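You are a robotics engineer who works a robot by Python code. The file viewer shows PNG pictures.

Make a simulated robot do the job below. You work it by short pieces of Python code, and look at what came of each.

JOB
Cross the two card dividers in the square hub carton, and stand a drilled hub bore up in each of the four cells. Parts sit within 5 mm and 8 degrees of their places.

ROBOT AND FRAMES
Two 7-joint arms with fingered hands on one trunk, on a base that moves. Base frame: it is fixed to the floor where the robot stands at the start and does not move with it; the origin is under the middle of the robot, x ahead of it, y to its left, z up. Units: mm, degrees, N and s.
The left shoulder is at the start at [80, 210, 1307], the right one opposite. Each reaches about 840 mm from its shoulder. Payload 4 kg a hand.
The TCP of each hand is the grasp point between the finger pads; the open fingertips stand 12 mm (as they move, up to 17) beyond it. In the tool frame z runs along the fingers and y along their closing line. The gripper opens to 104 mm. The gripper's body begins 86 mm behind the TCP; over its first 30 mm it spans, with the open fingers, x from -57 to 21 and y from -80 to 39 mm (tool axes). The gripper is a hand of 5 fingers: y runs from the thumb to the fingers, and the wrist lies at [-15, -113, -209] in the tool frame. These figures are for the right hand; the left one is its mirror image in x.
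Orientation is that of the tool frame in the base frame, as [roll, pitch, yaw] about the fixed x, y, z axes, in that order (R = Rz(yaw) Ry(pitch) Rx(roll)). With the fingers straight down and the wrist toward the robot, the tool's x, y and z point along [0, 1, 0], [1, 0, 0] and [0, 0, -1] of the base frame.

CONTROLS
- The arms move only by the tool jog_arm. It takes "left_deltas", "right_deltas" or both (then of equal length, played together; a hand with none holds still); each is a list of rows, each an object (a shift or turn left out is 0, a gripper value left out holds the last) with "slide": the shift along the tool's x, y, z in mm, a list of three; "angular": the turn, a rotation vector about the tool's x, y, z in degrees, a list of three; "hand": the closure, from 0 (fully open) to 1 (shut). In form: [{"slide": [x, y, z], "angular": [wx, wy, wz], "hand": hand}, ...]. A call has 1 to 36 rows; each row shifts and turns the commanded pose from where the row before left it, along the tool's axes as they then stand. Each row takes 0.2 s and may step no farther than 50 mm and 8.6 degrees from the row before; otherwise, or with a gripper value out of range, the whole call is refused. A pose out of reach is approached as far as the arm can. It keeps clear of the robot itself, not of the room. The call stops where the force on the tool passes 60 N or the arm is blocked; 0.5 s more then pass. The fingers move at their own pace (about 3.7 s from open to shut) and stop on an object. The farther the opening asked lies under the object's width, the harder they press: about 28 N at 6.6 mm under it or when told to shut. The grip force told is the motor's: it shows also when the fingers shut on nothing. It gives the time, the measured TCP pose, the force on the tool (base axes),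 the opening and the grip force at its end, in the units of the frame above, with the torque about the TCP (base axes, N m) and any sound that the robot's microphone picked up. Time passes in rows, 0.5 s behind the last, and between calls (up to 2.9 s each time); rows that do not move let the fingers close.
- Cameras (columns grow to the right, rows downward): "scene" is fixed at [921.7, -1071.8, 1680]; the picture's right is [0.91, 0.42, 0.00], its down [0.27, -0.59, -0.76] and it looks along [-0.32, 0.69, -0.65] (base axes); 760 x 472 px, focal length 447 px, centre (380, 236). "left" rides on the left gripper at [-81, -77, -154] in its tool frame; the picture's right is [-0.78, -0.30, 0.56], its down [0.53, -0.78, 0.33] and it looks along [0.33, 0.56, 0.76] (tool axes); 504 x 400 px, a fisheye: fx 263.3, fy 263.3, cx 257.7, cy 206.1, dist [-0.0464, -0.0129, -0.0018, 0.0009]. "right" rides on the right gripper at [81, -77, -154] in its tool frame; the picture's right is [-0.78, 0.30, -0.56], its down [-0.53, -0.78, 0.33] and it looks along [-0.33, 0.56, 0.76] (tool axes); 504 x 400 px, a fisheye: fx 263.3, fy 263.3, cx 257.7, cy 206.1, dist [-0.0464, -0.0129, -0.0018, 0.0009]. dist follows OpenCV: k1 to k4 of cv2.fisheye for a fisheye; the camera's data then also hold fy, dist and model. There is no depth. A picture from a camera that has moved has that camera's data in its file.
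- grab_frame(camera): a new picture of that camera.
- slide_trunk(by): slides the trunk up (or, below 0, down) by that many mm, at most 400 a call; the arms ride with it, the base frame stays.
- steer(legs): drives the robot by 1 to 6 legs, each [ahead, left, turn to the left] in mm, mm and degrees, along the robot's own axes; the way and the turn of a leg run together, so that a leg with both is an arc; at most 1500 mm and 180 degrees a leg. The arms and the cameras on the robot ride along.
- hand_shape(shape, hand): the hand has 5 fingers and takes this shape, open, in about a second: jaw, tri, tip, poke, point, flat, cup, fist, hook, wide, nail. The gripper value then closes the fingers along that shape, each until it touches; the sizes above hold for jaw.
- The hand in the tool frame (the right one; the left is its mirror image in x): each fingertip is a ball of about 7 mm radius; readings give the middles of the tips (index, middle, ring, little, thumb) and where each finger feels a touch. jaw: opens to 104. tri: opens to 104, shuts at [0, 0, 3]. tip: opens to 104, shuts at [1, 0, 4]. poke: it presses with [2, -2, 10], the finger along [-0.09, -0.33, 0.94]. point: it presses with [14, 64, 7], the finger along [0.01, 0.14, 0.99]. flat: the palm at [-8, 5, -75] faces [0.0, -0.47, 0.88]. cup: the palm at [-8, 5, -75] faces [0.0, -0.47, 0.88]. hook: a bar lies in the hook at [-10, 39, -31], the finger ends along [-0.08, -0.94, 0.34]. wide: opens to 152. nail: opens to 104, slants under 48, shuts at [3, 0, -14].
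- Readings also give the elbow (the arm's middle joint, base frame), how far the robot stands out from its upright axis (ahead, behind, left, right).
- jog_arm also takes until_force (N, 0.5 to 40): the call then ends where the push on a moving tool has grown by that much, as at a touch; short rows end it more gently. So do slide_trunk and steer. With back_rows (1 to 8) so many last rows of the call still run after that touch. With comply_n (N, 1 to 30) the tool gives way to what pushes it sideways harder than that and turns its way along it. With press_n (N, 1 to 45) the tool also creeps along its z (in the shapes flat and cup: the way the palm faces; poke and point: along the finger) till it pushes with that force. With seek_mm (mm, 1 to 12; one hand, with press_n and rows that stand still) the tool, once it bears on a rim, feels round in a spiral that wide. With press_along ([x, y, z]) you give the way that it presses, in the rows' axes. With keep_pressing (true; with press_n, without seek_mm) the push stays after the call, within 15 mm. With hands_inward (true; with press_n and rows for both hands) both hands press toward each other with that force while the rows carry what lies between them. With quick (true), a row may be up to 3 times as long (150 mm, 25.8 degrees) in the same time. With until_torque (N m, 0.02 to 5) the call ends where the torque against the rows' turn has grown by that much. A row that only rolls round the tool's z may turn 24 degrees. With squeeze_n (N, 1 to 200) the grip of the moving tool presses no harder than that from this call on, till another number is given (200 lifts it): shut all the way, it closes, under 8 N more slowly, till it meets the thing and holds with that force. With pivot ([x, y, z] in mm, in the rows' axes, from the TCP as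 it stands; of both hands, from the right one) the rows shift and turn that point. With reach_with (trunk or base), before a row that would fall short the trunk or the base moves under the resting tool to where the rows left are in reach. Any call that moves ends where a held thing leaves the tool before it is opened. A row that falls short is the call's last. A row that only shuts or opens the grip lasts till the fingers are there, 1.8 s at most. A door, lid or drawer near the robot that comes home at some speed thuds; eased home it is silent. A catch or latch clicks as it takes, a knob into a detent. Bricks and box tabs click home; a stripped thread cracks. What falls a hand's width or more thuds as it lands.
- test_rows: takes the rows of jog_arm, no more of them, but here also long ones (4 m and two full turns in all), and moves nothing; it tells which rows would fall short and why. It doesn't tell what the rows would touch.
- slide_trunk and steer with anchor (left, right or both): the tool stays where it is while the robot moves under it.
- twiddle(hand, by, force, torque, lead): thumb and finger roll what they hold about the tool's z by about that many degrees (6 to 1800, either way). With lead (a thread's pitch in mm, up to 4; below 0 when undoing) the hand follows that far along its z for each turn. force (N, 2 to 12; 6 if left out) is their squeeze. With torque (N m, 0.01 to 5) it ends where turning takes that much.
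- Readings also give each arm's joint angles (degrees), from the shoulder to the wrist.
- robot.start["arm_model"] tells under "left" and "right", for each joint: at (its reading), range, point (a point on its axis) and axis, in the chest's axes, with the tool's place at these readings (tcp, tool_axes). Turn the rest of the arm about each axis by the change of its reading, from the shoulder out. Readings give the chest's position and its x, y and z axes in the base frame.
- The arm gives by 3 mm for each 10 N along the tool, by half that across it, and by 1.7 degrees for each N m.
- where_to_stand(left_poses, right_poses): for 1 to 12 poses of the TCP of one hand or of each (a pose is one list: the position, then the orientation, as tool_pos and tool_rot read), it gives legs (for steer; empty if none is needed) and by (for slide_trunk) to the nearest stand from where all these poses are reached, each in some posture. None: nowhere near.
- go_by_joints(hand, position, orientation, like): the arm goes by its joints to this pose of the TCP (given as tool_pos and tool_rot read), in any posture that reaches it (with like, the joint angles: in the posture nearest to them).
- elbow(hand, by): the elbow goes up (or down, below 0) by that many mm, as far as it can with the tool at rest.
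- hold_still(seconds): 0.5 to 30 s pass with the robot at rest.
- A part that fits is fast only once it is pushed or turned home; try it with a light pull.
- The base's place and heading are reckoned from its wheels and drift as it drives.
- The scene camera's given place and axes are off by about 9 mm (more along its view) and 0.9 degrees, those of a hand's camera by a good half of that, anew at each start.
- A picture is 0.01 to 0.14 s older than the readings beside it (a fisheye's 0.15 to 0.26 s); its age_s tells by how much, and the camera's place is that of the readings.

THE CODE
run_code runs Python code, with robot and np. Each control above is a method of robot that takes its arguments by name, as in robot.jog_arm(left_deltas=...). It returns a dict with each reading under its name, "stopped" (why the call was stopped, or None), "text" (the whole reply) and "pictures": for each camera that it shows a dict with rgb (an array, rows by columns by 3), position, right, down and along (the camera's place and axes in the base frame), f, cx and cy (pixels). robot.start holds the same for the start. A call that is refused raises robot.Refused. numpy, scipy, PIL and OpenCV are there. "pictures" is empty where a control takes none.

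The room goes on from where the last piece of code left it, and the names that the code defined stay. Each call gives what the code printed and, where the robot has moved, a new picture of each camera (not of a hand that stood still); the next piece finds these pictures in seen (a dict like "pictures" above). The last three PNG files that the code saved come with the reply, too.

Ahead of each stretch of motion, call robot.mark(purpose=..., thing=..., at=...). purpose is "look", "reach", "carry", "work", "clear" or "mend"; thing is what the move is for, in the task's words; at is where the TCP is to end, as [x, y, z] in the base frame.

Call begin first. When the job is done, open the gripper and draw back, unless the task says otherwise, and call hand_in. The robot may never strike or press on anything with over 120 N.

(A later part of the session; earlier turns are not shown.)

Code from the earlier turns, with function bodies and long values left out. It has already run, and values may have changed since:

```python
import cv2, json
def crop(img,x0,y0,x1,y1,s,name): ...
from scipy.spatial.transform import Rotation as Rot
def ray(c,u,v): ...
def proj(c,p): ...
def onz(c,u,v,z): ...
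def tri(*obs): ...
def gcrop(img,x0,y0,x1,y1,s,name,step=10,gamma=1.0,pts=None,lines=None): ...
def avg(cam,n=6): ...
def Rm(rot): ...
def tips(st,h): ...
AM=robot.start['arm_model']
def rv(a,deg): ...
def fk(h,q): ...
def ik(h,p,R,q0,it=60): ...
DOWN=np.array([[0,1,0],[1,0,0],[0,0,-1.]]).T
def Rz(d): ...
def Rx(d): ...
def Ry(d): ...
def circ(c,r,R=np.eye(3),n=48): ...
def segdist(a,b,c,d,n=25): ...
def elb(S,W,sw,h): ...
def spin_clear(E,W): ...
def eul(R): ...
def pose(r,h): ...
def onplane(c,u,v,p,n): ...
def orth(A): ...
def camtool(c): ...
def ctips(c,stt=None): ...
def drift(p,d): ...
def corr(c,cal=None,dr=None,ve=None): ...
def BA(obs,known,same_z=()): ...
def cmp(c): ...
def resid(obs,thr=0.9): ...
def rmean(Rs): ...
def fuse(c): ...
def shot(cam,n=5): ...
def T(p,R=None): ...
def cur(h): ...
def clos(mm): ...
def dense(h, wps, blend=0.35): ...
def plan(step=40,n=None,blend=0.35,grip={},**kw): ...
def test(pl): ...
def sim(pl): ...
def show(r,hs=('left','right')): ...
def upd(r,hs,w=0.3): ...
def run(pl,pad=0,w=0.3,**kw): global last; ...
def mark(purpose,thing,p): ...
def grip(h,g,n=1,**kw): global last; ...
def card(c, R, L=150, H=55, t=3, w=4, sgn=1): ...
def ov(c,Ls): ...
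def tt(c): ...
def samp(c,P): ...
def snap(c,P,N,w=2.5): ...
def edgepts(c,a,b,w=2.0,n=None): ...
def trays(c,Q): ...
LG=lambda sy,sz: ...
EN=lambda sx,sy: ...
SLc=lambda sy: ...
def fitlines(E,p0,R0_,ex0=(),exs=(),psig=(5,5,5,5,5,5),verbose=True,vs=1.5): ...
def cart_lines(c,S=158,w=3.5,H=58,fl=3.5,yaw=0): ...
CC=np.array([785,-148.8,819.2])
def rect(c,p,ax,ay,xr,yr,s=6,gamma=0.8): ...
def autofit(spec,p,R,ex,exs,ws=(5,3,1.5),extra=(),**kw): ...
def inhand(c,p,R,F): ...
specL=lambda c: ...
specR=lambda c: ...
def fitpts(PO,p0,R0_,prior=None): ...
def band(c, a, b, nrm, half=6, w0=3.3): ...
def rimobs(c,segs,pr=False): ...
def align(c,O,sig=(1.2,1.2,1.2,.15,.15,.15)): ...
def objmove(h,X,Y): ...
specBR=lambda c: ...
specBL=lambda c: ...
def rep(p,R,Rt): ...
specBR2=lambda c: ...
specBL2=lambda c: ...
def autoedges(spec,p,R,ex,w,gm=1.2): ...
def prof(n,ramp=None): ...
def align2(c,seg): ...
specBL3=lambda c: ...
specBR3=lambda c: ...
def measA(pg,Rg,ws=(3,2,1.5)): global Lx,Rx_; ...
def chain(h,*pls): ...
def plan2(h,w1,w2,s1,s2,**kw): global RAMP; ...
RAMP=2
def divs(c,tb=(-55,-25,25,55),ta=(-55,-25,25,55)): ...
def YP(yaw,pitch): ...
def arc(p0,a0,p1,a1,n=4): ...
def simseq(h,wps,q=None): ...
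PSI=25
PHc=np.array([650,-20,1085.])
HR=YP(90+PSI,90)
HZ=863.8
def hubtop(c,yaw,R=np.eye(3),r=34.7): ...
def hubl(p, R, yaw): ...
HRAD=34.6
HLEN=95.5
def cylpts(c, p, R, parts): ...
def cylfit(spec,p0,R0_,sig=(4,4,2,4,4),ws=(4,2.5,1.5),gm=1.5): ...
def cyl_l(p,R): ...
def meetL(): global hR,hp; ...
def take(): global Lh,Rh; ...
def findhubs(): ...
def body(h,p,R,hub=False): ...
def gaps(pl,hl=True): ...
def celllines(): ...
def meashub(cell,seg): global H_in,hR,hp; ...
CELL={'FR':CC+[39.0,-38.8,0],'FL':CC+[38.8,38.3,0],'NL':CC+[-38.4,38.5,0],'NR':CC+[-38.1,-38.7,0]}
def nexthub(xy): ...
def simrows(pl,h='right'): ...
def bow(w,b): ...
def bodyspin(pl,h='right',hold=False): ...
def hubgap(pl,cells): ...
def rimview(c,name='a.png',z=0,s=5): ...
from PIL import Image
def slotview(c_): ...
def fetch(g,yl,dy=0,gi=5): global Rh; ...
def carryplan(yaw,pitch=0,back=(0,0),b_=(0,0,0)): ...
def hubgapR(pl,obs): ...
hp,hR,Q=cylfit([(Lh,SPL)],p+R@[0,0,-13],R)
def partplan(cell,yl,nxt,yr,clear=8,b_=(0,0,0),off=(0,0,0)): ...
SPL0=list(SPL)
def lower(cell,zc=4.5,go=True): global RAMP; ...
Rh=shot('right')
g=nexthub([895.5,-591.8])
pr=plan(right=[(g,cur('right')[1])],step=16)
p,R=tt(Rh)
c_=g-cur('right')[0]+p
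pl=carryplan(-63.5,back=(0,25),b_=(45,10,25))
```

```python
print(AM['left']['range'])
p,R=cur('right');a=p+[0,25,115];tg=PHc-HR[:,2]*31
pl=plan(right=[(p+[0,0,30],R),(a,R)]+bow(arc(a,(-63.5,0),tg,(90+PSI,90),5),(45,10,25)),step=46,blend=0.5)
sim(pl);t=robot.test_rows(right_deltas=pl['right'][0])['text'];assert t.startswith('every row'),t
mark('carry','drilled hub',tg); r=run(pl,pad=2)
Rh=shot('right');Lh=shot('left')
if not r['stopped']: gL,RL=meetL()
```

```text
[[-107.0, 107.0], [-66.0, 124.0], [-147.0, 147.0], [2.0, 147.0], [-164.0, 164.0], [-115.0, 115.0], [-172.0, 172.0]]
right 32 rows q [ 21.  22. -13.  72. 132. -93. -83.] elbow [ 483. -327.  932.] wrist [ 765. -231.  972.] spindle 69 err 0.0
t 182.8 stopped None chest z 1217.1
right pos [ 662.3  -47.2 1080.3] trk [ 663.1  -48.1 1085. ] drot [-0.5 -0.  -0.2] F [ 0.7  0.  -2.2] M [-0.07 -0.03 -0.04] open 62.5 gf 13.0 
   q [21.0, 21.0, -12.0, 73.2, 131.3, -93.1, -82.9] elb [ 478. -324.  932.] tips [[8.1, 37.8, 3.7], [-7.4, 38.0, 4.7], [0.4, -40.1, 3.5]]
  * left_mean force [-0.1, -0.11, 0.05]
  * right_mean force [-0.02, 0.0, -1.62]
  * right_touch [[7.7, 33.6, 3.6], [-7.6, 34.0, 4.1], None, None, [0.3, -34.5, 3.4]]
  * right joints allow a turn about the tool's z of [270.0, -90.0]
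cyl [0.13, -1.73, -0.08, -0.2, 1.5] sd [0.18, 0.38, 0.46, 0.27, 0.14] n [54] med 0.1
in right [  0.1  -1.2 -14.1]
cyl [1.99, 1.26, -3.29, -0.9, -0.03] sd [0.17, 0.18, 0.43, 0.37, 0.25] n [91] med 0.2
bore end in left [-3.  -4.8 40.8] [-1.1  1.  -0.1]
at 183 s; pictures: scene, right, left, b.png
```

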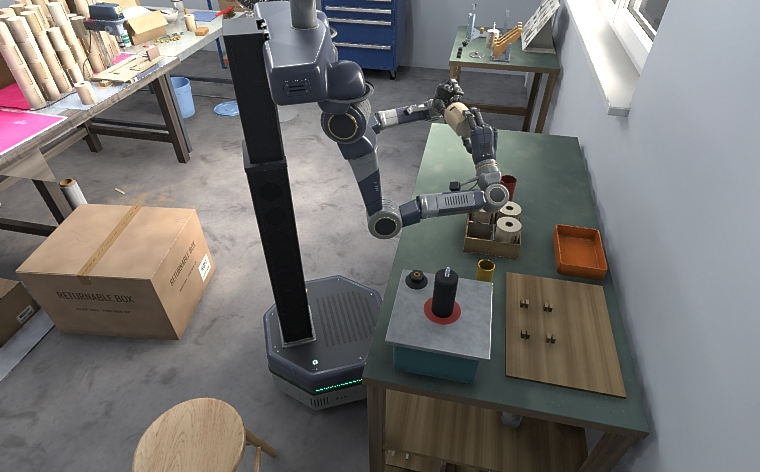

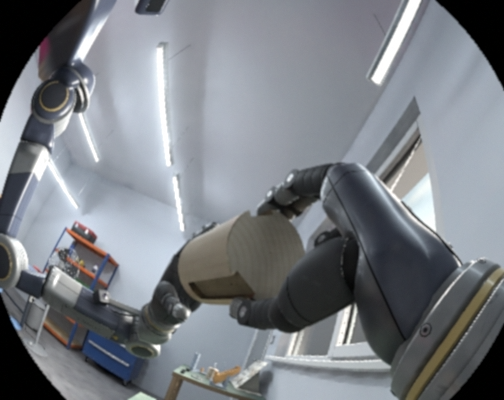

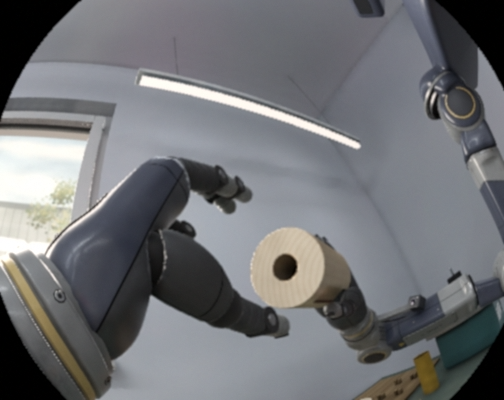

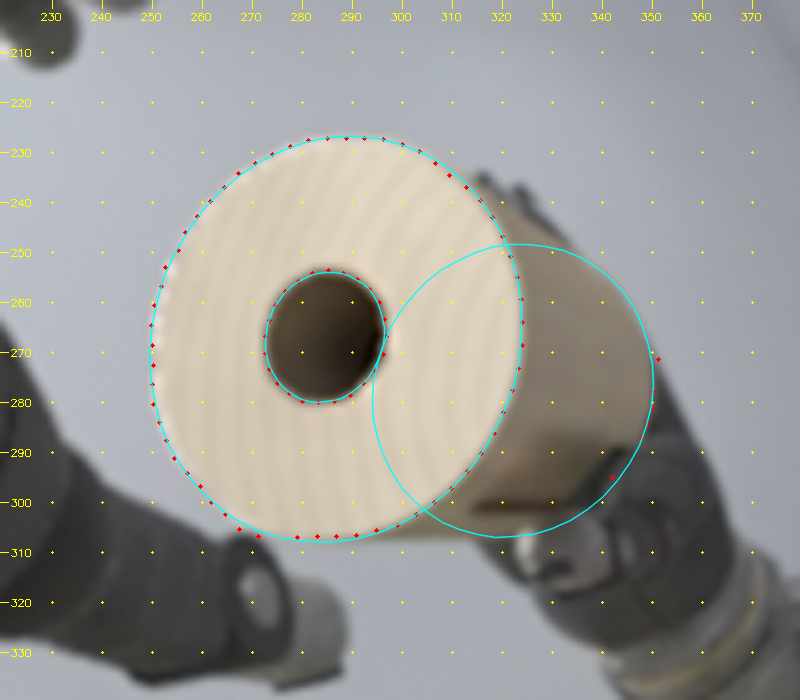

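```python
SPL=list(SPL0)
take()
p,R=tt(Lh);hp,hR,Q=cylfit([(Lh,SPL)],p+R@[0,0,-13],R);H_in=inhand(Lh,hp,hR,np.eye(3))
def lastplan(cell,yl,rest,ar,clear=8,off=(0,0,0),b_=(0,0,0)):
    pr,Rr=cur('right');pl_,Rl=cur('left');Rt=YP(yl,0)@H_in[1].T
    tl_=CELL[cell]+[0,0,HLEN+clear]-Rt@H_in[0]+off;a=pl_-Rl[:,2]*15;b=pr-Rr[:,2]*60
    top=np.r_[tl_[:2]+[-3,-3],1000]
    pl=plan(left=[(a,Rl)]+arc(a,(-90+PSI,90),top,(yl,0),3)+[(tl_,Rt)],step=30,blend=0.5)
    rr=plan(right=[(b,Rr)]+bow(arc(b,(90+PSI,90),np.array(rest),ar,4),b_),step=40,blend=0.5)['right']
    n=len(pl['left'][0]);k=len(rr[0]);assert n>=k,(n,k)
    pl['right']=(rr[0]+[{} for i in range(n-k)],rr[1]+[rr[1][-1]]*(n-k))
    return pl,tl_
pl,tl_=lastplan('NR',-50,(850,-340,1075),(55,60),off=(-2,-2,0),b_=(10,0,10));sim(pl);gaps(pl);bodyspin(pl);hubgap(pl,['FR','FL','NL']);test(pl)
```

```text
t 184.5 stopped None chest z 1217.1
left pos [ 629.8   18.  1079.6] trk [ 630.4   17.5 1079.3] drot [0.1 0.3 0. ] F [ 0.1 -0.   0.8] M [-0.01  0.02  0.05] open 84.2 gf 0.2 
   q [6.8, 22.3, -12.6, 70.4, 132.6, -85.7, -90.4] elb [272.  97. 931.] tips [[-8.9, 49.2, 3.7], [9.1, 49.0, 3.7], [-0.2, -49.2, 3.0]]
  * right_touch [[7.5, 33.2, 3.7], [-7.2, 32.4, 4.3], None, None, [-0.3, -36.1, 2.7]]
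  * left joints allow a turn about the tool's z of [90.0, -240.0]
t 186.4 stopped None chest z 1217.1
left pos [ 630.2   18.3 1080. ] trk [ 630.2   17.6 1079.4] drot [ 0.1  0.2 -0.1] F [0.1 0.7 0.3] M [ 0.03 -0.01 -0.01] open 64.7 gf 12.7 
   q [6.8, 22.4, -12.6, 70.4, 132.6, -85.6, -90.3] elb [272.  97. 931.] tips [[-8.6, 36.7, 4.5], [9.3, 37.1, 3.7], [0.8, -41.2, 2.9]]
  * left_mean force [0.07, 0.03, 0.43]
  * left_touch [[-7.0, 33.2, 4.0], [7.7, 33.8, 3.5], None, None, [-0.2, -36.0, 3.0]]
  * right_mean force [-0.17, 0.12, -2.3]
  * right_touch [[6.8, 33.2, 4.2], [-7.3, 33.1, 3.7], None, None, [-0.6, -35.5, 3.0]]
  * left joints allow a turn about the tool's z of [90.0, -240.0]
t 187.9 stopped None chest z 1217.1
right pos [ 662.5  -46.9 1080.5] trk [ 662.9  -47.8 1083.6] drot [ 0.2  0.  -0.2] F [-0.2  0.1 -0.6] M [0.   0.   0.01] open 91.4 gf 0.1 
   q [20.8, 21.0, -12.0, 73.0, 131.7, -93.1, -83.1] elb [ 477. -324.  932.] tips [[9.1, 52.3, 4.4], [-7.8, 52.1, 3.8], [0.4, -53.6, 2.9]]
  * left_mean force [0.08, 0.05, 0.24]
  * left_touch [[-6.4, 31.6, 4.2], [7.2, 31.9, 4.4], None, None, [0.6, -36.6, 3.1]]
  * right_mean force [-0.19, -0.01, -0.94]
  * right joints allow a turn about the tool's z of [270.0, -90.0]
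cyl [-1.12, -3.41, 1.63, -0.81, 0.35] sd [0.16, 0.21, 0.36, 0.16, 0.14] n [101] med 0.21
in hand [ -1.12  -3.41 -11.37] [-0.81  0.35 -0.  ]
left 26 rows q [-24.  60. -46.  52.  51. -65. -19.] elbow [ 448.   70. 1056.] wrist [ 689.  -96. 1122.] spindle 424 err 0.0
right 26 rows q [ 59.  29.   1.  84.  95. -85. -67.] elbow [ 500. -398.  946.] wrist [ 726. -544. 1081.] spindle 14 err 0.0
gaps [2, 15, 25, 37, 51, 68, 85, 103, 121, 139, 156, 173, 185, 190, 186, 173, 156, 142, 125, 107, 99, 102, 109, 111, 113, 113]
hand-spindle [273, 263, 246, 220, 187, 156, 127, 102, 79, 60, 45, 33, 27, 25, 24, 24, 24, 24, 24, 24, 24, 24, 24, 24, 24, 24]
hub gap [np.float64(194.2), np.float64(195.9), np.float64(188.7), np.float64(176.7), np.float64(163.5), np.float64(151.1), np.float64(139.4), np.float64(128.5), np.float64(118.3), np.float64(109.0), np.float64(100.5), np.float64(92.7), np.float64(85.8), np.float64(79.5), np.float64(74.0), np.float64(69.3), np.float64(65.3), np.float64(62.0), np.float64(59.6), np.float64(56.3), np.float64(45.5), np.float64(26.7), np.float64(10.8), np.float64(10.3), np.float64(10.1), np.float64(10.0)]
every row is in reach
left fingertips at the last pose, as now bent (base frame): [[796.0, -58.0, 908.0], [806.0, -44.0, 907.0], [784.0, -6.0, 977.0], [791.0, 4.0, 982.0], [739.0, -3.0, 909.0]]
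right fingertips at the last pose, as now bent (base frame): [[905.0, -122.0, 1118.0], [921.0, -129.0, 1118.0], [905.0, -211.0, 1098.0], [914.0, -221.0, 1100.0], [893.0, -175.0, 1027.0]]
at 188 s; pictures: scene, right, left
```

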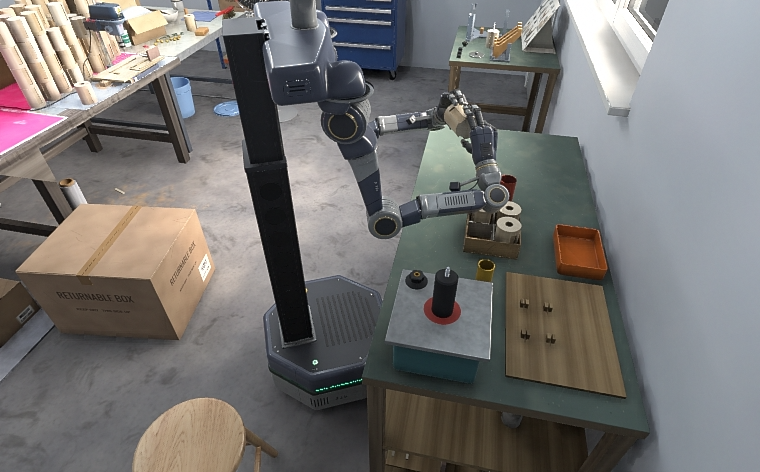

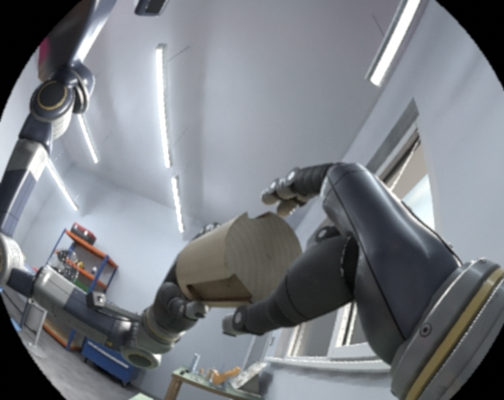

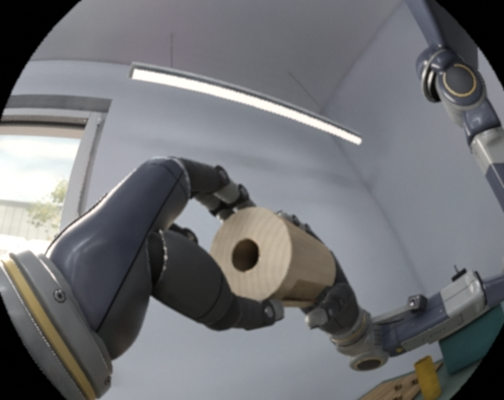

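```python
for rest,ar in [((880,-330,1110),(30,50)),((880,-300,1130),(50,55)),((900,-310,1150),(55,60))]:
    pl,tl_=lastplan('NR',-50,rest,ar,off=(-2,-2,0),b_=(10,0,10));print(rest,ar);sim(pl);gaps(pl);bodyspin(pl);test(pl)
```

```text
(880, -330, 1110) (30, 50)
left 26 rows q [-24.  60. -46.  52.  51. -65. -19.] elbow [ 448.   70. 1056.] wrist [ 689.  -96. 1122.] spindle 424 err 0.0
right 26 rows q [ 53.  27.  -2. 106.  62. -66. -40.] elbow [ 494. -381.  940.] wrist [ 686. -460. 1158.] spindle 78 err 0.0
gaps [2, 15, 25, 34, 40, 49, 60, 71, 84, 96, 109, 121, 132, 143, 145, 147, 146, 134, 121, 112, 107, 103, 107, 113, 118, 120]
hand-spindle [273, 263, 246, 221, 193, 167, 143, 122, 104, 91, 81, 77, 76, 79, 86, 94, 103, 110, 115, 116, 116, 116, 116, 116, 116, 116]
every row is in reach
left fingertips at the last pose, as now bent (base frame): [[796.0, -58.0, 908.0], [806.0, -44.0, 907.0], [784.0, -6.0, 977.0], [791.0, 4.0, 982.0], [739.0, -3.0, 909.0]]
right fingertips at the last pose, as now bent (base frame): [[950.0, -106.0, 1147.0], [961.0, -118.0, 1147.0], [911.0, -187.0, 1142.0], [915.0, -200.0, 1145.0], [906.0, -158.0, 1067.0]]
(880, -300, 1130) (50, 55)
left 26 rows q [-24.  60. -46.  52.  51. -65. -19.] elbow [ 448.   70. 1056.] wrist [ 689.  -96. 1122.] spindle 424 err 0.0
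right 26 rows q [ 55.  35.  -4.  92.  84. -75. -52.] elbow [ 529. -405.  961.] wrist [ 739. -491. 1157.] spindle 73 err 0.0
gaps [2, 15, 25, 34, 44, 57, 73, 89, 106, 122, 138, 153, 168, 175, 173, 167, 153, 136, 119, 106, 94, 92, 99, 107, 113, 115]
hand-spindle [273, 263, 246, 222, 194, 169, 147, 129, 114, 104, 98, 97, 99, 103, 107, 111, 112, 112, 112, 112, 112, 112, 112, 112, 112, 112]
every row is in reach
left fingertips at the last pose, as now bent (base frame): [[796.0, -58.0, 908.0], [806.0, -44.0, 907.0], [784.0, -6.0, 977.0], [791.0, 4.0, 982.0], [739.0, -3.0, 909.0]]
right fingertips at the last pose, as now bent (base frame): [[930.0, -74.0, 1170.0], [945.0, -82.0, 1170.0], [921.0, -164.0, 1158.0], [929.0, -174.0, 1160.0], [910.0, -132.0, 1085.0]]
(900, -310, 1150) (55, 60)
left 26 rows q [-24.  60. -46.  52.  51. -65. -19.] elbow [ 448.   70. 1056.] wrist [ 689.  -96. 1122.] spindle 424 err 0.0
right 26 rows q [ 55.  42.  -4.  81.  93. -77. -59.] elbow [ 552. -417.  980.] wrist [ 776. -514. 1156.] spindle 61 err 0.0
gaps [2, 15, 25, 35, 49, 67, 88, 109, 130, 151, 172, 191, 207, 210, 205, 195, 177, 161, 146, 129, 118, 117, 126, 135, 140, 142]
hand-spindle [273, 263, 246, 222, 194, 169, 148, 131, 119, 111, 107, 108, 111, 115, 118, 119, 119, 119, 119, 119, 119, 119, 119, 119, 119, 119]
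every row is in reach
left fingertips at the last pose, as now bent (base frame): [[796.0, -58.0, 908.0], [806.0, -44.0, 907.0], [784.0, -6.0, 977.0], [791.0, 4.0, 982.0], [739.0, -3.0, 909.0]]
right fingertips at the last pose, as now bent (base frame): [[947.0, -82.0, 1193.0], [963.0, -89.0, 1193.0], [947.0, -171.0, 1173.0], [956.0, -181.0, 1175.0], [935.0, -135.0, 1102.0]]
at 188 s; pictures: scene
```

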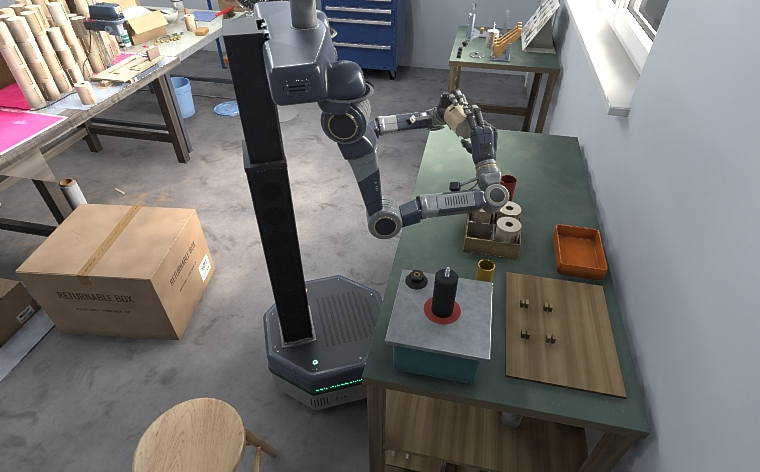

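```python
pl,tl_=lastplan('NR',-50,(885,-335,1115),(30,50),off=(-2,-2,0),b_=(15,0,10));sim(pl);gaps(pl)
t=robot.test_rows(**{h+'_deltas':v[0] for h,v in pl.items()})['text'];assert t.startswith('every row'),t
mark('carry','drilled hub',tl_-[0,0,61]); r=run(pl,pad=1)
Lh=shot('left');Rh=shot('right')
gcrop(Lh['rgb'],120,120,440,400,3,'a.png',lines=ov(Lh,celllines()),gamma=0.7);rimview(Lh,'b.png')
```

```text
left 26 rows q [-24.  60. -46.  52.  51. -65. -19.] elbow [ 448.   70. 1056.] wrist [ 689.  -96. 1122.] spindle 424 err 0.0
right 26 rows q [ 54.  28.  -3. 105.  62. -66. -39.] elbow [ 500. -387.  943.] wrist [ 691. -465. 1163.] spindle 76 err 0.0
gaps [2, 15, 25, 34, 42, 51, 63, 76, 89, 102, 115, 128, 140, 150, 152, 154, 150, 138, 125, 116, 115, 110, 115, 122, 126, 128]
t 194.0 stopped None chest z 1216.6
left pos [ 749.1 -192.   910.1] trk [ 747.8 -191.3  911.3] drot [-0.1  0.1  0. ] F [-0.1  0.1  0.7] M [-0.   -0.02  0.02] open 64.6 gf 12.4 
   q [-23.3, 60.4, -47.6, 53.1, 52.2, -65.4, -18.8] elb [ 447.   76. 1056.] tips [[-8.6, 36.7, 4.5], [8.5, 36.9, 3.9], [-1.3, -41.9, 2.4]]
right pos [ 884.5 -335.2 1113.4] trk [ 885. -335. 1115.] drot [ 0.3 -0.3  0.1] F [-0.2 -0.2 -0.8] M [-0.   -0.02  0.  ] open 91.4 gf 0.0 
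   q [52.5, 27.3, -1.3, 106.0, 61.9, -66.2, -39.7] elb [ 497. -382.  942.] tips [[9.1, 52.3, 4.4], [-7.8, 52.1, 3.8], [0.4, -53.6, 2.9]]
  * left_touch [[-7.9, 31.9, 3.5], [8.2, 32.4, 3.9], None, None, [-1.7, -36.8, 2.6]]
  * left joints allow a turn about the tool's z of [40.0, -110.0]
  * right joints allow a turn about the tool's z of [260.0, -180.0]
at 194 s; pictures: scene, right, left, a.png, b.png
```

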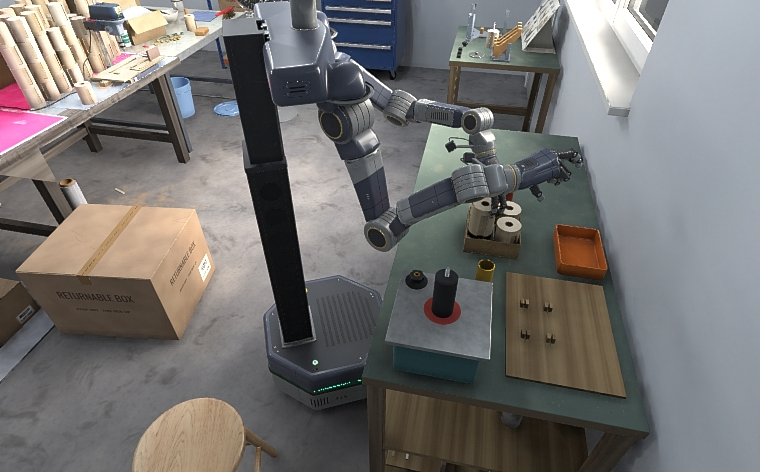

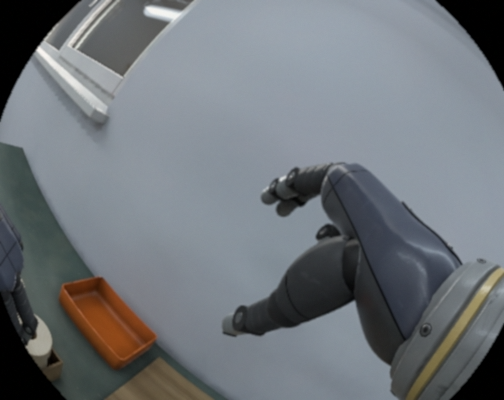

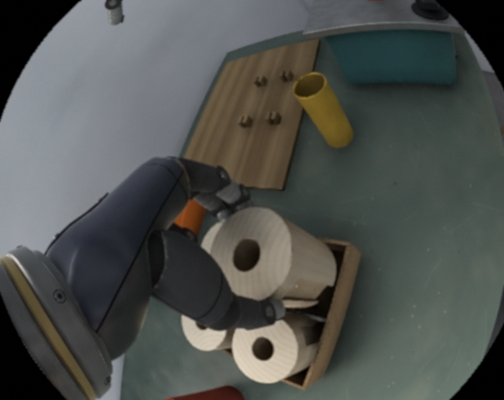

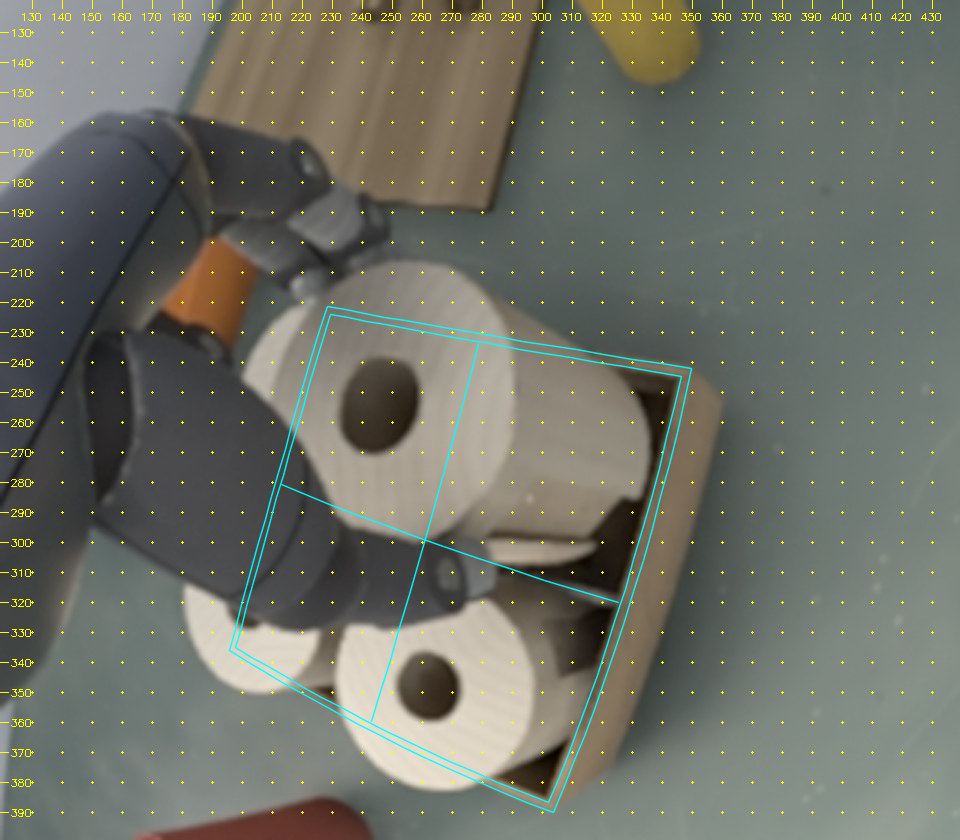

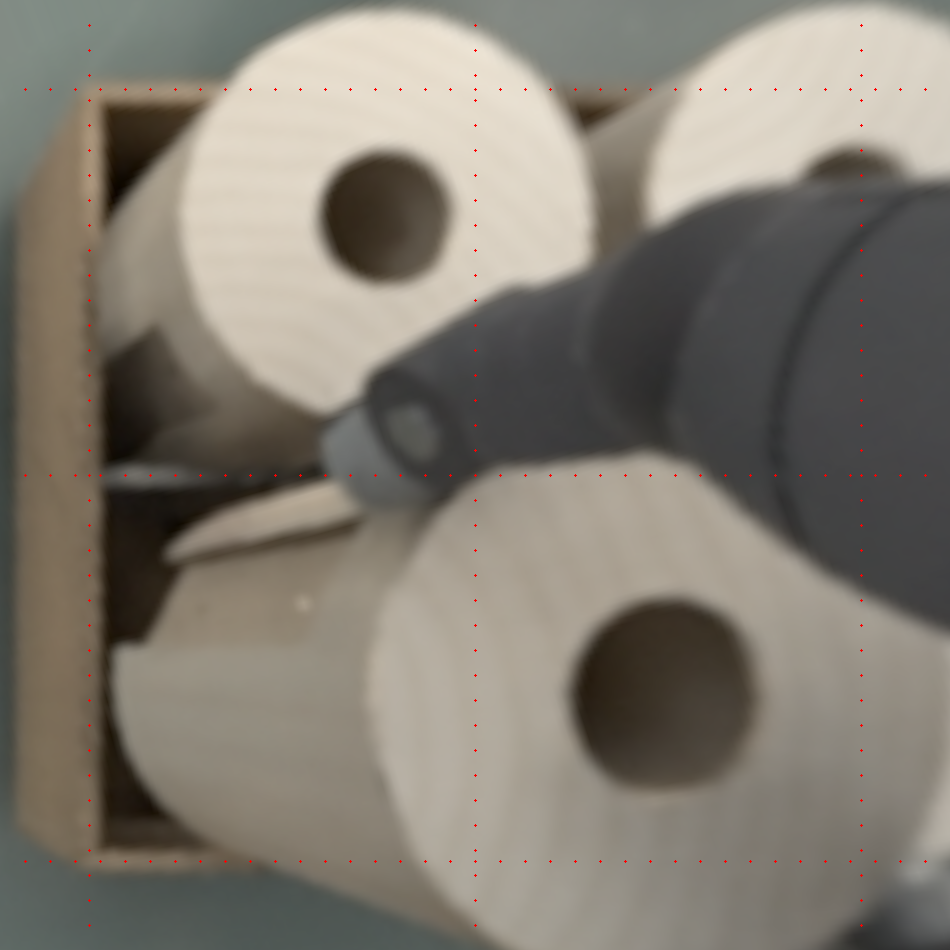

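```python
seg=[('R',t) for t in (-66,-63)]+[('N',t) for t in (-64,-55,-20,-10,15,62)]+[('L',t) for t in (-66,-62)]
O=rimobs(Lh,seg,pr=True)
SPL=[('c', 0, 34.3, -125, 25), ('c', 0, 11.25, -180, 180), ('c', 95.5, 34.6, -70, 70), ('s', -1, 10, 85), ('s', 1, 50, 85)]
meashub('NR',seg)
c3,_,Q=cylfit([(Lh,[('c',0,HRAD,-180,180),('c',0,11.25,-180,180)])],CELL['NL']+[0,0,41],DOWN,sig=(3,3,.3,.05,.05));print('NL hub off',(c3-CELL['NL']).round(1))
```

```text
R -66 mid -0.16 w 3.67 sig 0.92 e 1.0
R -63 mid -0.11 w 3.64 sig 0.87 e 1.2
N -64 mid 2.46 w 8.85 sig 1.05 e 0.7
N -55 mid -0.22 w 3.32 sig 0.83 e 2.8
N -20 mid 0.32 w 5.03 sig 1.01 e 0.6
N -10 mid -0.36 w 3.80 sig 0.99 e 0.5
N 15 mid -0.69 w 3.09 sig 1.01 e 0.5
N 62 mid -0.68 w 3.75 sig 1.11 e 0.9
L -66 mid -0.68 w 3.81 sig 1.16 e 1.2
L -62 mid -0.58 w 3.77 sig 1.02 e 1.5
left shift(table) [-0.56  0.05  1.3 ] rot [-0.06  0.02  0.21] res mm 0.66
left shift(table) [-0.49  0.09  1.23] rot [-0.08  0.02  0.23] res mm 0.26
cyl [-0.68, -0.17, 0.3, 0.35, 0.13] sd [0.17, 0.23, 0.44, 0.16, 0.13] n [100] med 0.29
in hand [ -1.8  -3.6 -11.1] [-0.5  0.5 -0. ]
top off [ -2.5  -2.2 103.6] bottom off [-3.  -1.7  8.1]
cyl [-0.81, -0.99, 1.14, 0.0, -0.0] sd [0.25, 0.28, 0.55, 0.05, 0.05] n [75] med 0.1
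NL hub off [-1.  -0.8 39.9]
at 194 s; pictures: a.png
```

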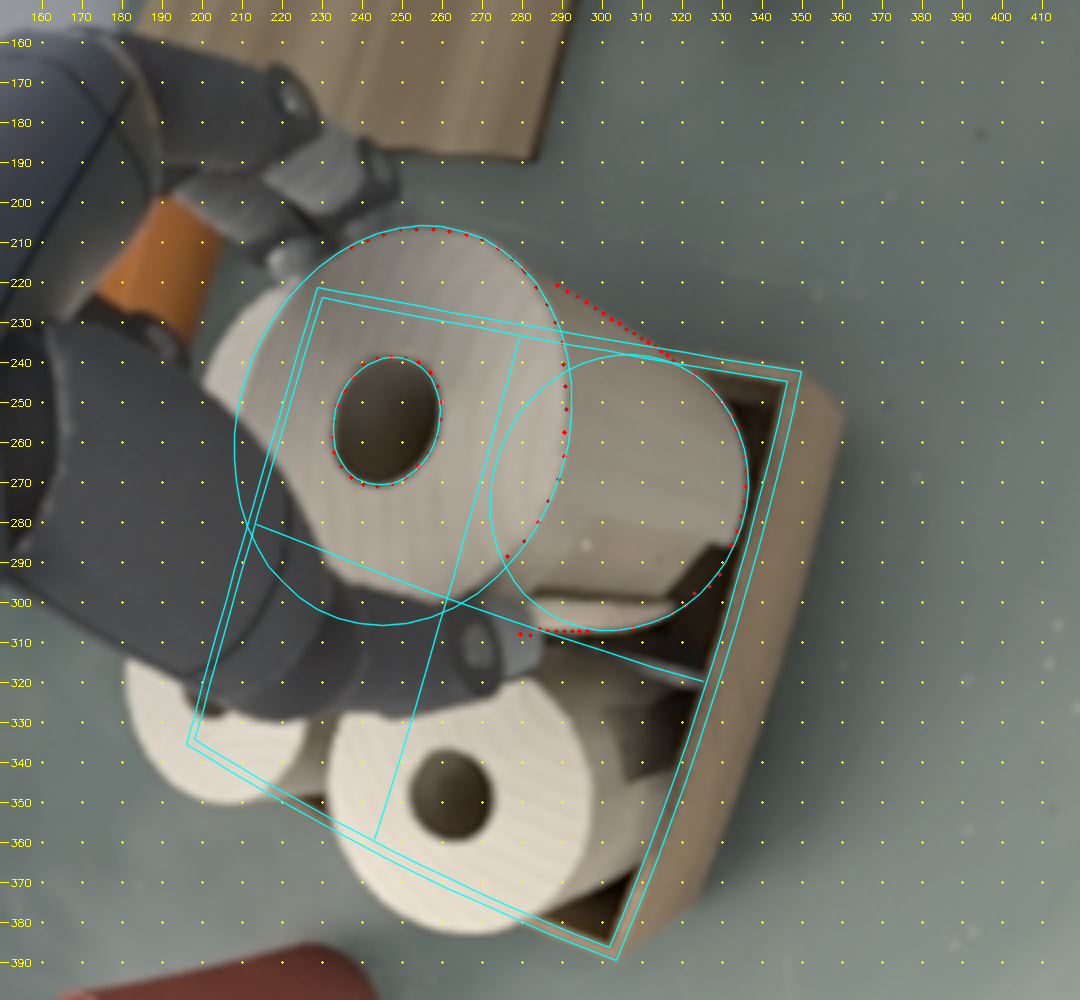

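```python
r,zb=lower('NR',zc=5)
```

```text
[[ -2.1  -1.8   7.5]
 [ -0.7  -0.6   5.9]
 [  0.    0.    2.2]
 [  0.    0.   -2.6]
 [  0.    0.   -7.5]
 [  0.    0.  -12.4]]
t 199.1 stopped stopped in row 22 (left hand): the force on the tool changed by as much as was asked; the commanded pose now lies on the row's line, as far along as the tool got chest z 1216.6
left pos [ 750.4 -187.3  848.9] trk [ 750.7 -189.4  845.3] drot [-0.1 -0.2 -0.1] F [0.5 0.2 0.7] M [-0.03 -0.03  0.  ] open 64.6 gf 13.0 
   q [-24.3, 55.4, -47.3, 47.7, 51.7, -57.4, -24.2] elb [ 434.   70. 1035.] tips [[-8.6, 36.7, 4.5], [9.1, 36.0, 3.6], [-1.3, -41.9, 2.4]]
  * left_touch [[-7.7, 32.4, 3.4], [6.9, 31.8, 4.2], None, None, [0.4, -37.1, 2.6]]
  * left joints allow a turn about the tool's z of [30.0, -100.0]
  * stopped in row 22 (left hand) the force on the tool changed by as much as was asked; the commanded pose now lies on the row's line, as far along as the tool got
bottom at -53.9
at 199 s; pictures: scene, left
```

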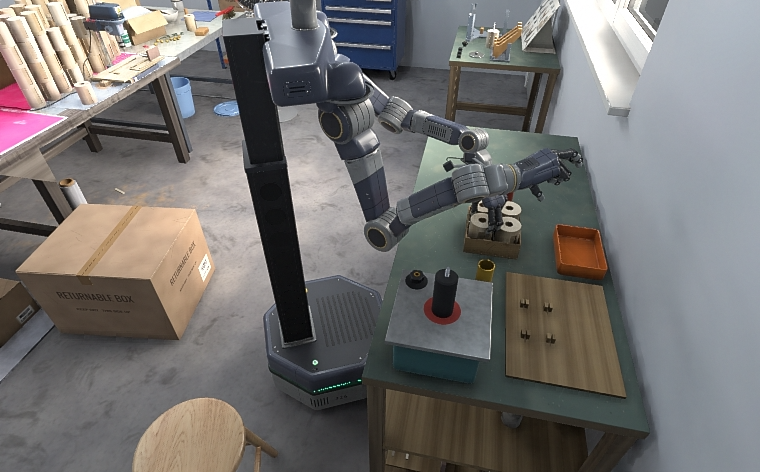

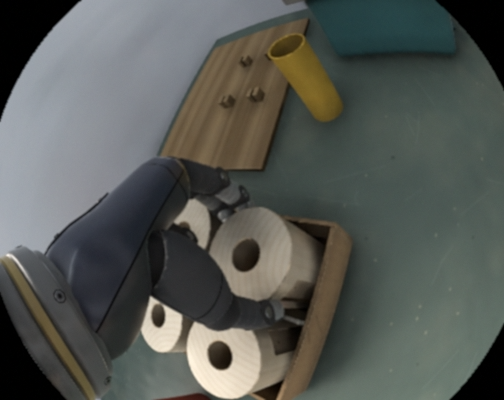

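```python
end=np.array([770,-20,1010.])
mark('clear','drilled hub',end); r=grip('left',clos(78))
assert 'left_touch' not in r or not any(t is not None for t in r['left_touch'])
p,R=cur('left');a=p+[0,0,70]
pl=plan(left=[(a,R)]+arc(a,(-50,0),end,(-25,0),2),grip={'left':(0.0,4)},step=30,blend=0.5)
t=robot.test_rows(left_deltas=pl['left'][0])['text'];assert t.startswith('every row'),t
print([round(q[0][2]) for q in pl['left'][1]])
r=run(pl,pad=1);Lh=shot('left')
gcrop(Lh['rgb'],270,90,470,290,5,'a.png',lines=ov(Lh,celllines()),gamma=0.8)
```

```text
t 200.4 stopped None chest z 1216.6
left pos [ 750.8 -187.9  849.1] trk [ 750.4 -187.3  848.9] drot [ 0.1  0.1 -0. ] F [ 0.1 -0.2  0.2] M [-0.02  0.02 -0.01] open 79.0 gf 0.0 
   q [-24.5, 55.5, -47.3, 47.4, 51.7, -57.4, -24.3] elb [ 436.   65. 1038.] tips [[-9.0, 46.2, 4.0], [9.1, 45.5, 3.7], [0.0, -46.6, 2.8]]
  * left_mean force [-0.18, 0.03, 0.08]
  * right_mean force [-0.02, 0.2, 0.0]
  * left joints allow a turn about the tool's z of [30.0, -100.0]
[853, 863, 882, 905, 926, 941, 955, 969, 982, 994, 1003, 1008, 1010]
t 203.6 stopped None chest z 1216.5
left pos [ 771.5  -21.1 1008.6] trk [ 770.  -20. 1010.] drot [-0.1  0.2 -0.1] F [-0.1 -0.5  0.3] M [0.   0.06 0.03] open 95.6 gf 0.1 
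   q [-5.6, 63.9, -41.9, 67.4, 44.3, -79.8, -3.0] elb [ 434.  151. 1072.] tips [[-8.6, 58.8, 3.9], [9.1, 59.5, 4.5], [-1.4, -59.4, 0.7]]
  * left joints allow a turn about the tool's z of [70.0, -120.0]
at 204 s; pictures: scene, left, a.png
```

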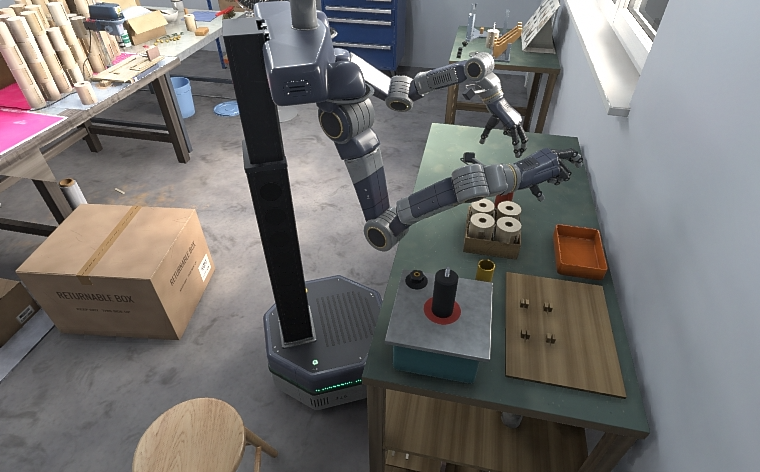

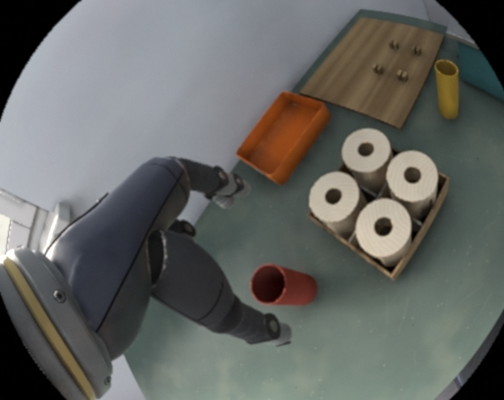

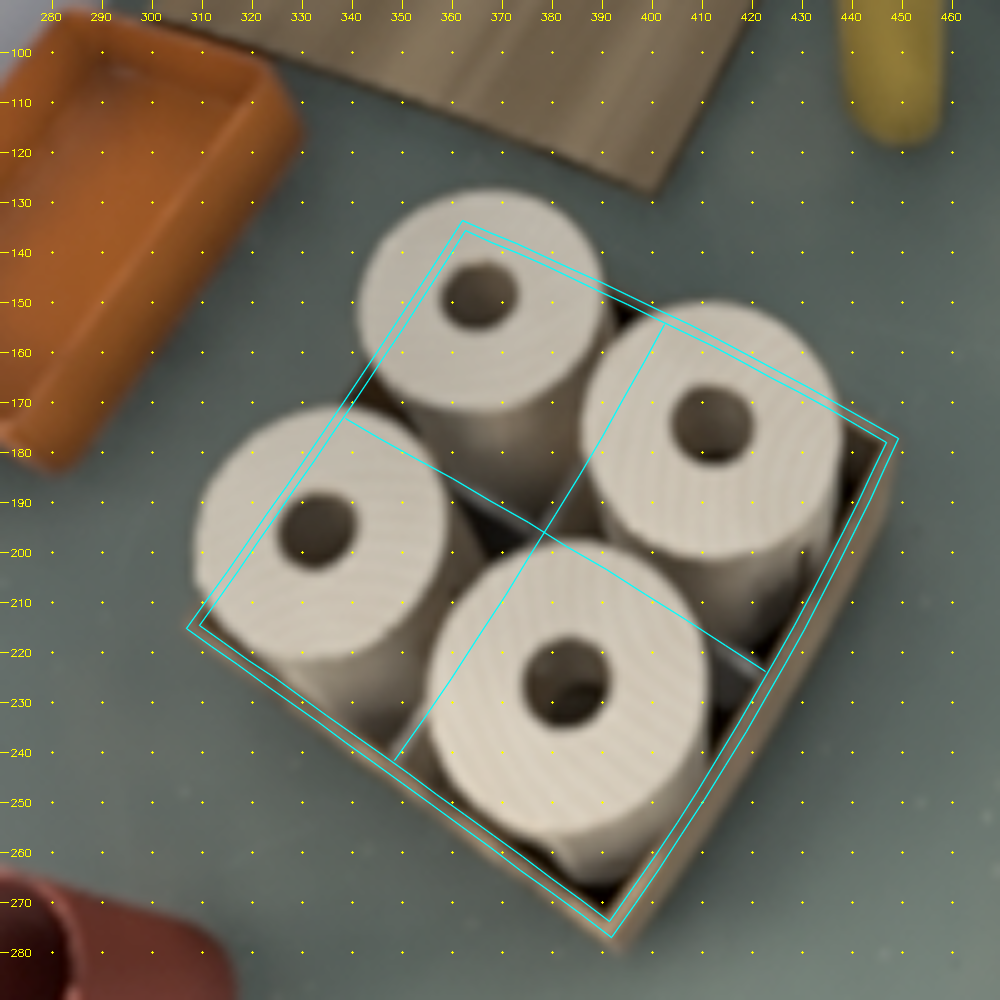

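```python
seg=[('R',t) for t in (-68,-66)]+[('N',t) for t in (-64,-15,12,20,62)]+[('L',t) for t in (-64,-20,15,25)]
align2(Lh,seg)
for k in CELL:
    c3,R3,Q=cylfit([(Lh,[('c',0,HRAD,-180,180),('c',0,11.25,-180,180)])],CELL[k]+[0,0,41],DOWN,sig=(4,4,1,4,4));print(k,'off',(c3-CELL[k]).round(1),'tilt',np.degrees(np.arccos(-R3[2,2])).round(1))
S=shot('scene');A=robot.start['pictures']['scene']['rgb']
im=np.concatenate([A[110:440,350:660],S['rgb'][110:440,350:660]],1);Image.fromarray(cv2.resize(im,None,fx=2.4,fy=2.4,interpolation=cv2.INTER_CUBIC)).save('b.png')
rimview(Lh,'a.png')
```

```text
left shift(table) [-0.01 -1.11 -2.1 ] rot [-0.06  0.01  0.25] res mm 0.61
left shift(table) [ 0.02 -1.01 -1.89] rot [-0.05  0.01  0.18] res mm 0.51
cyl [-0.39, -2.01, -0.35, -0.31, 0.24] sd [0.42, 0.49, 0.95, 0.64, 0.69] n [86] med 0.1
FR off [-2.  -0.4 41.3] tilt 0.4
cyl [0.56, 0.03, -0.06, 0.14, -0.45] sd [0.19, 0.43, 0.81, 0.63, 0.84] n [86] med 0.1
FL off [ 0.   0.6 41.1] tilt 0.5
cyl [-0.69, -1.26, -0.38, 0.24, -0.98] sd [0.22, 0.25, 0.92, 1.14, 1.41] n [86] med 0.19
NL off [-1.3 -0.7 41.4] tilt 1.0
cyl [1.89, 0.32, -0.11, -0.68, 0.54] sd [0.34, 0.25, 0.82, 0.84, 0.75] n [86] med 0.1
NR off [ 0.3  1.9 41.1] tilt 0.9
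at 207 s; pictures: b.png, a.png
```

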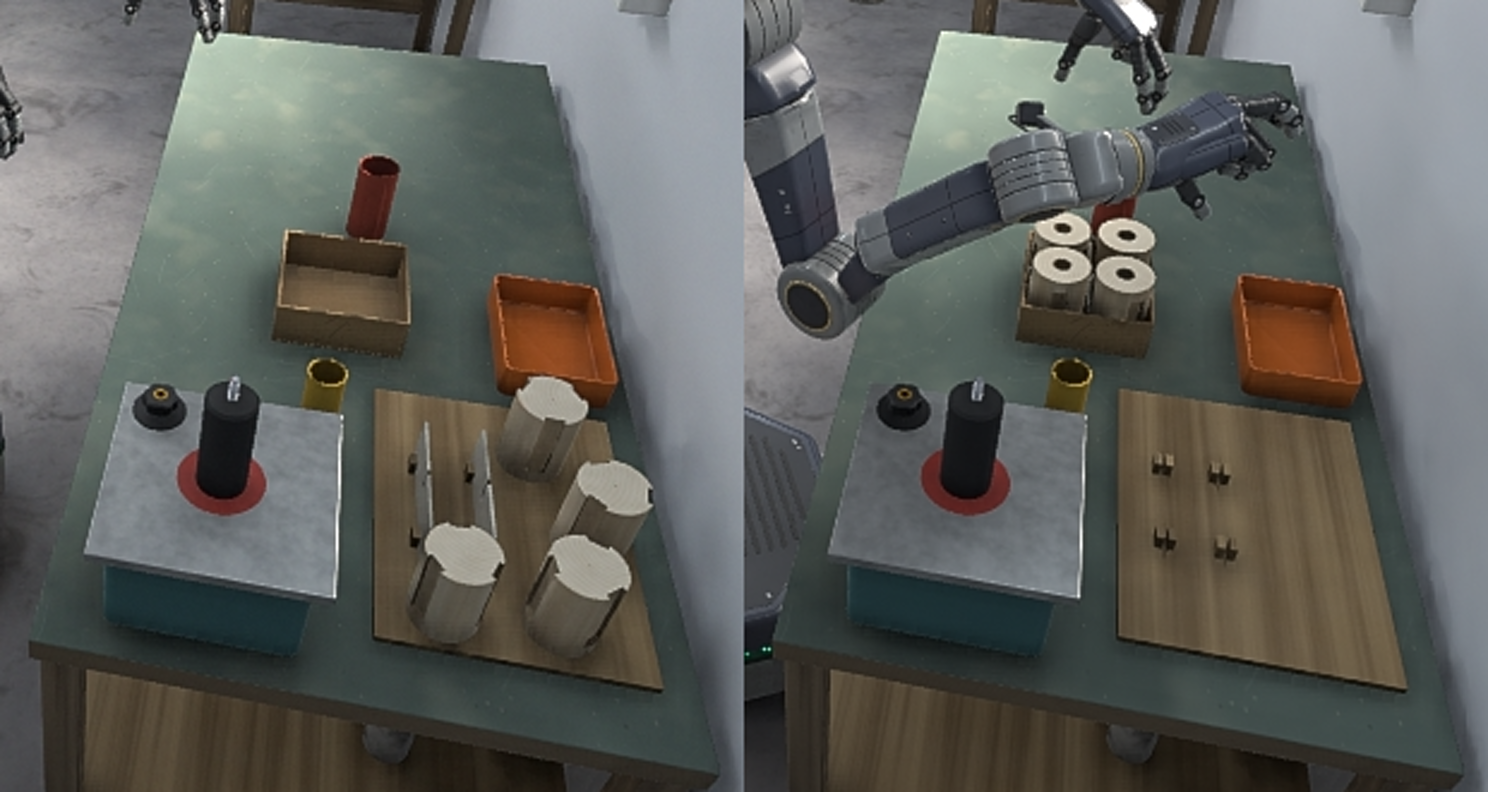

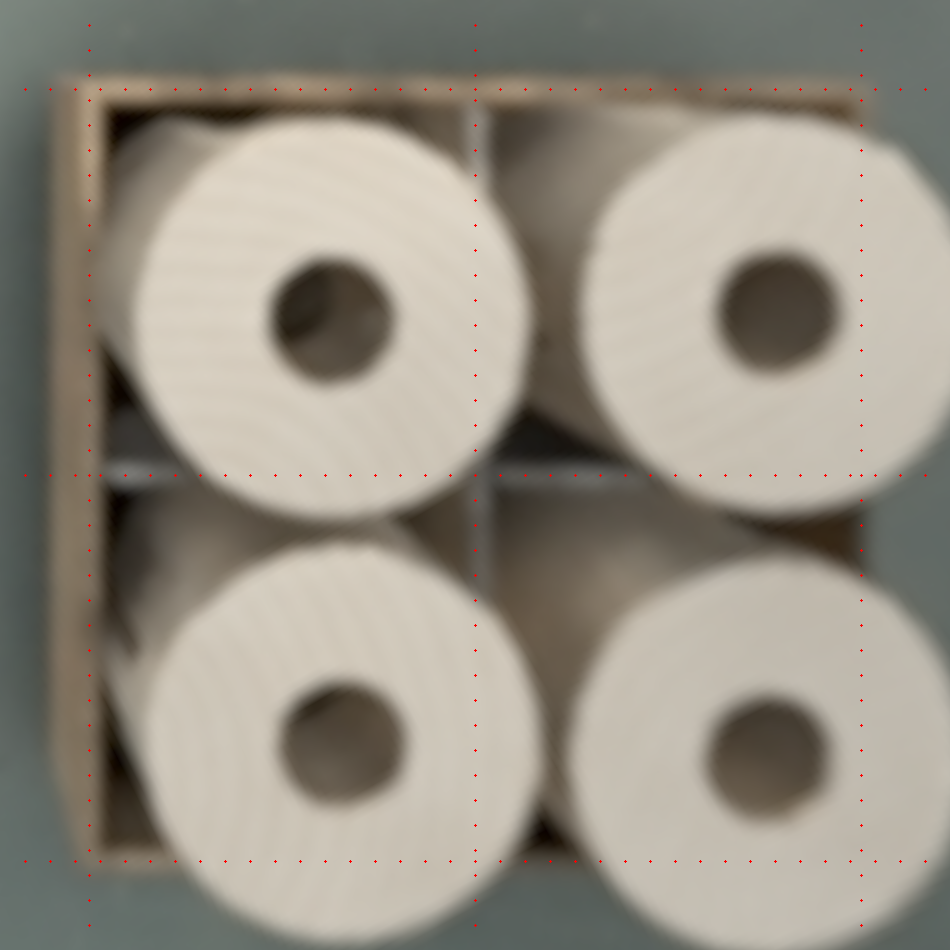

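Request:
hand_in()

```text
Handed in.
```

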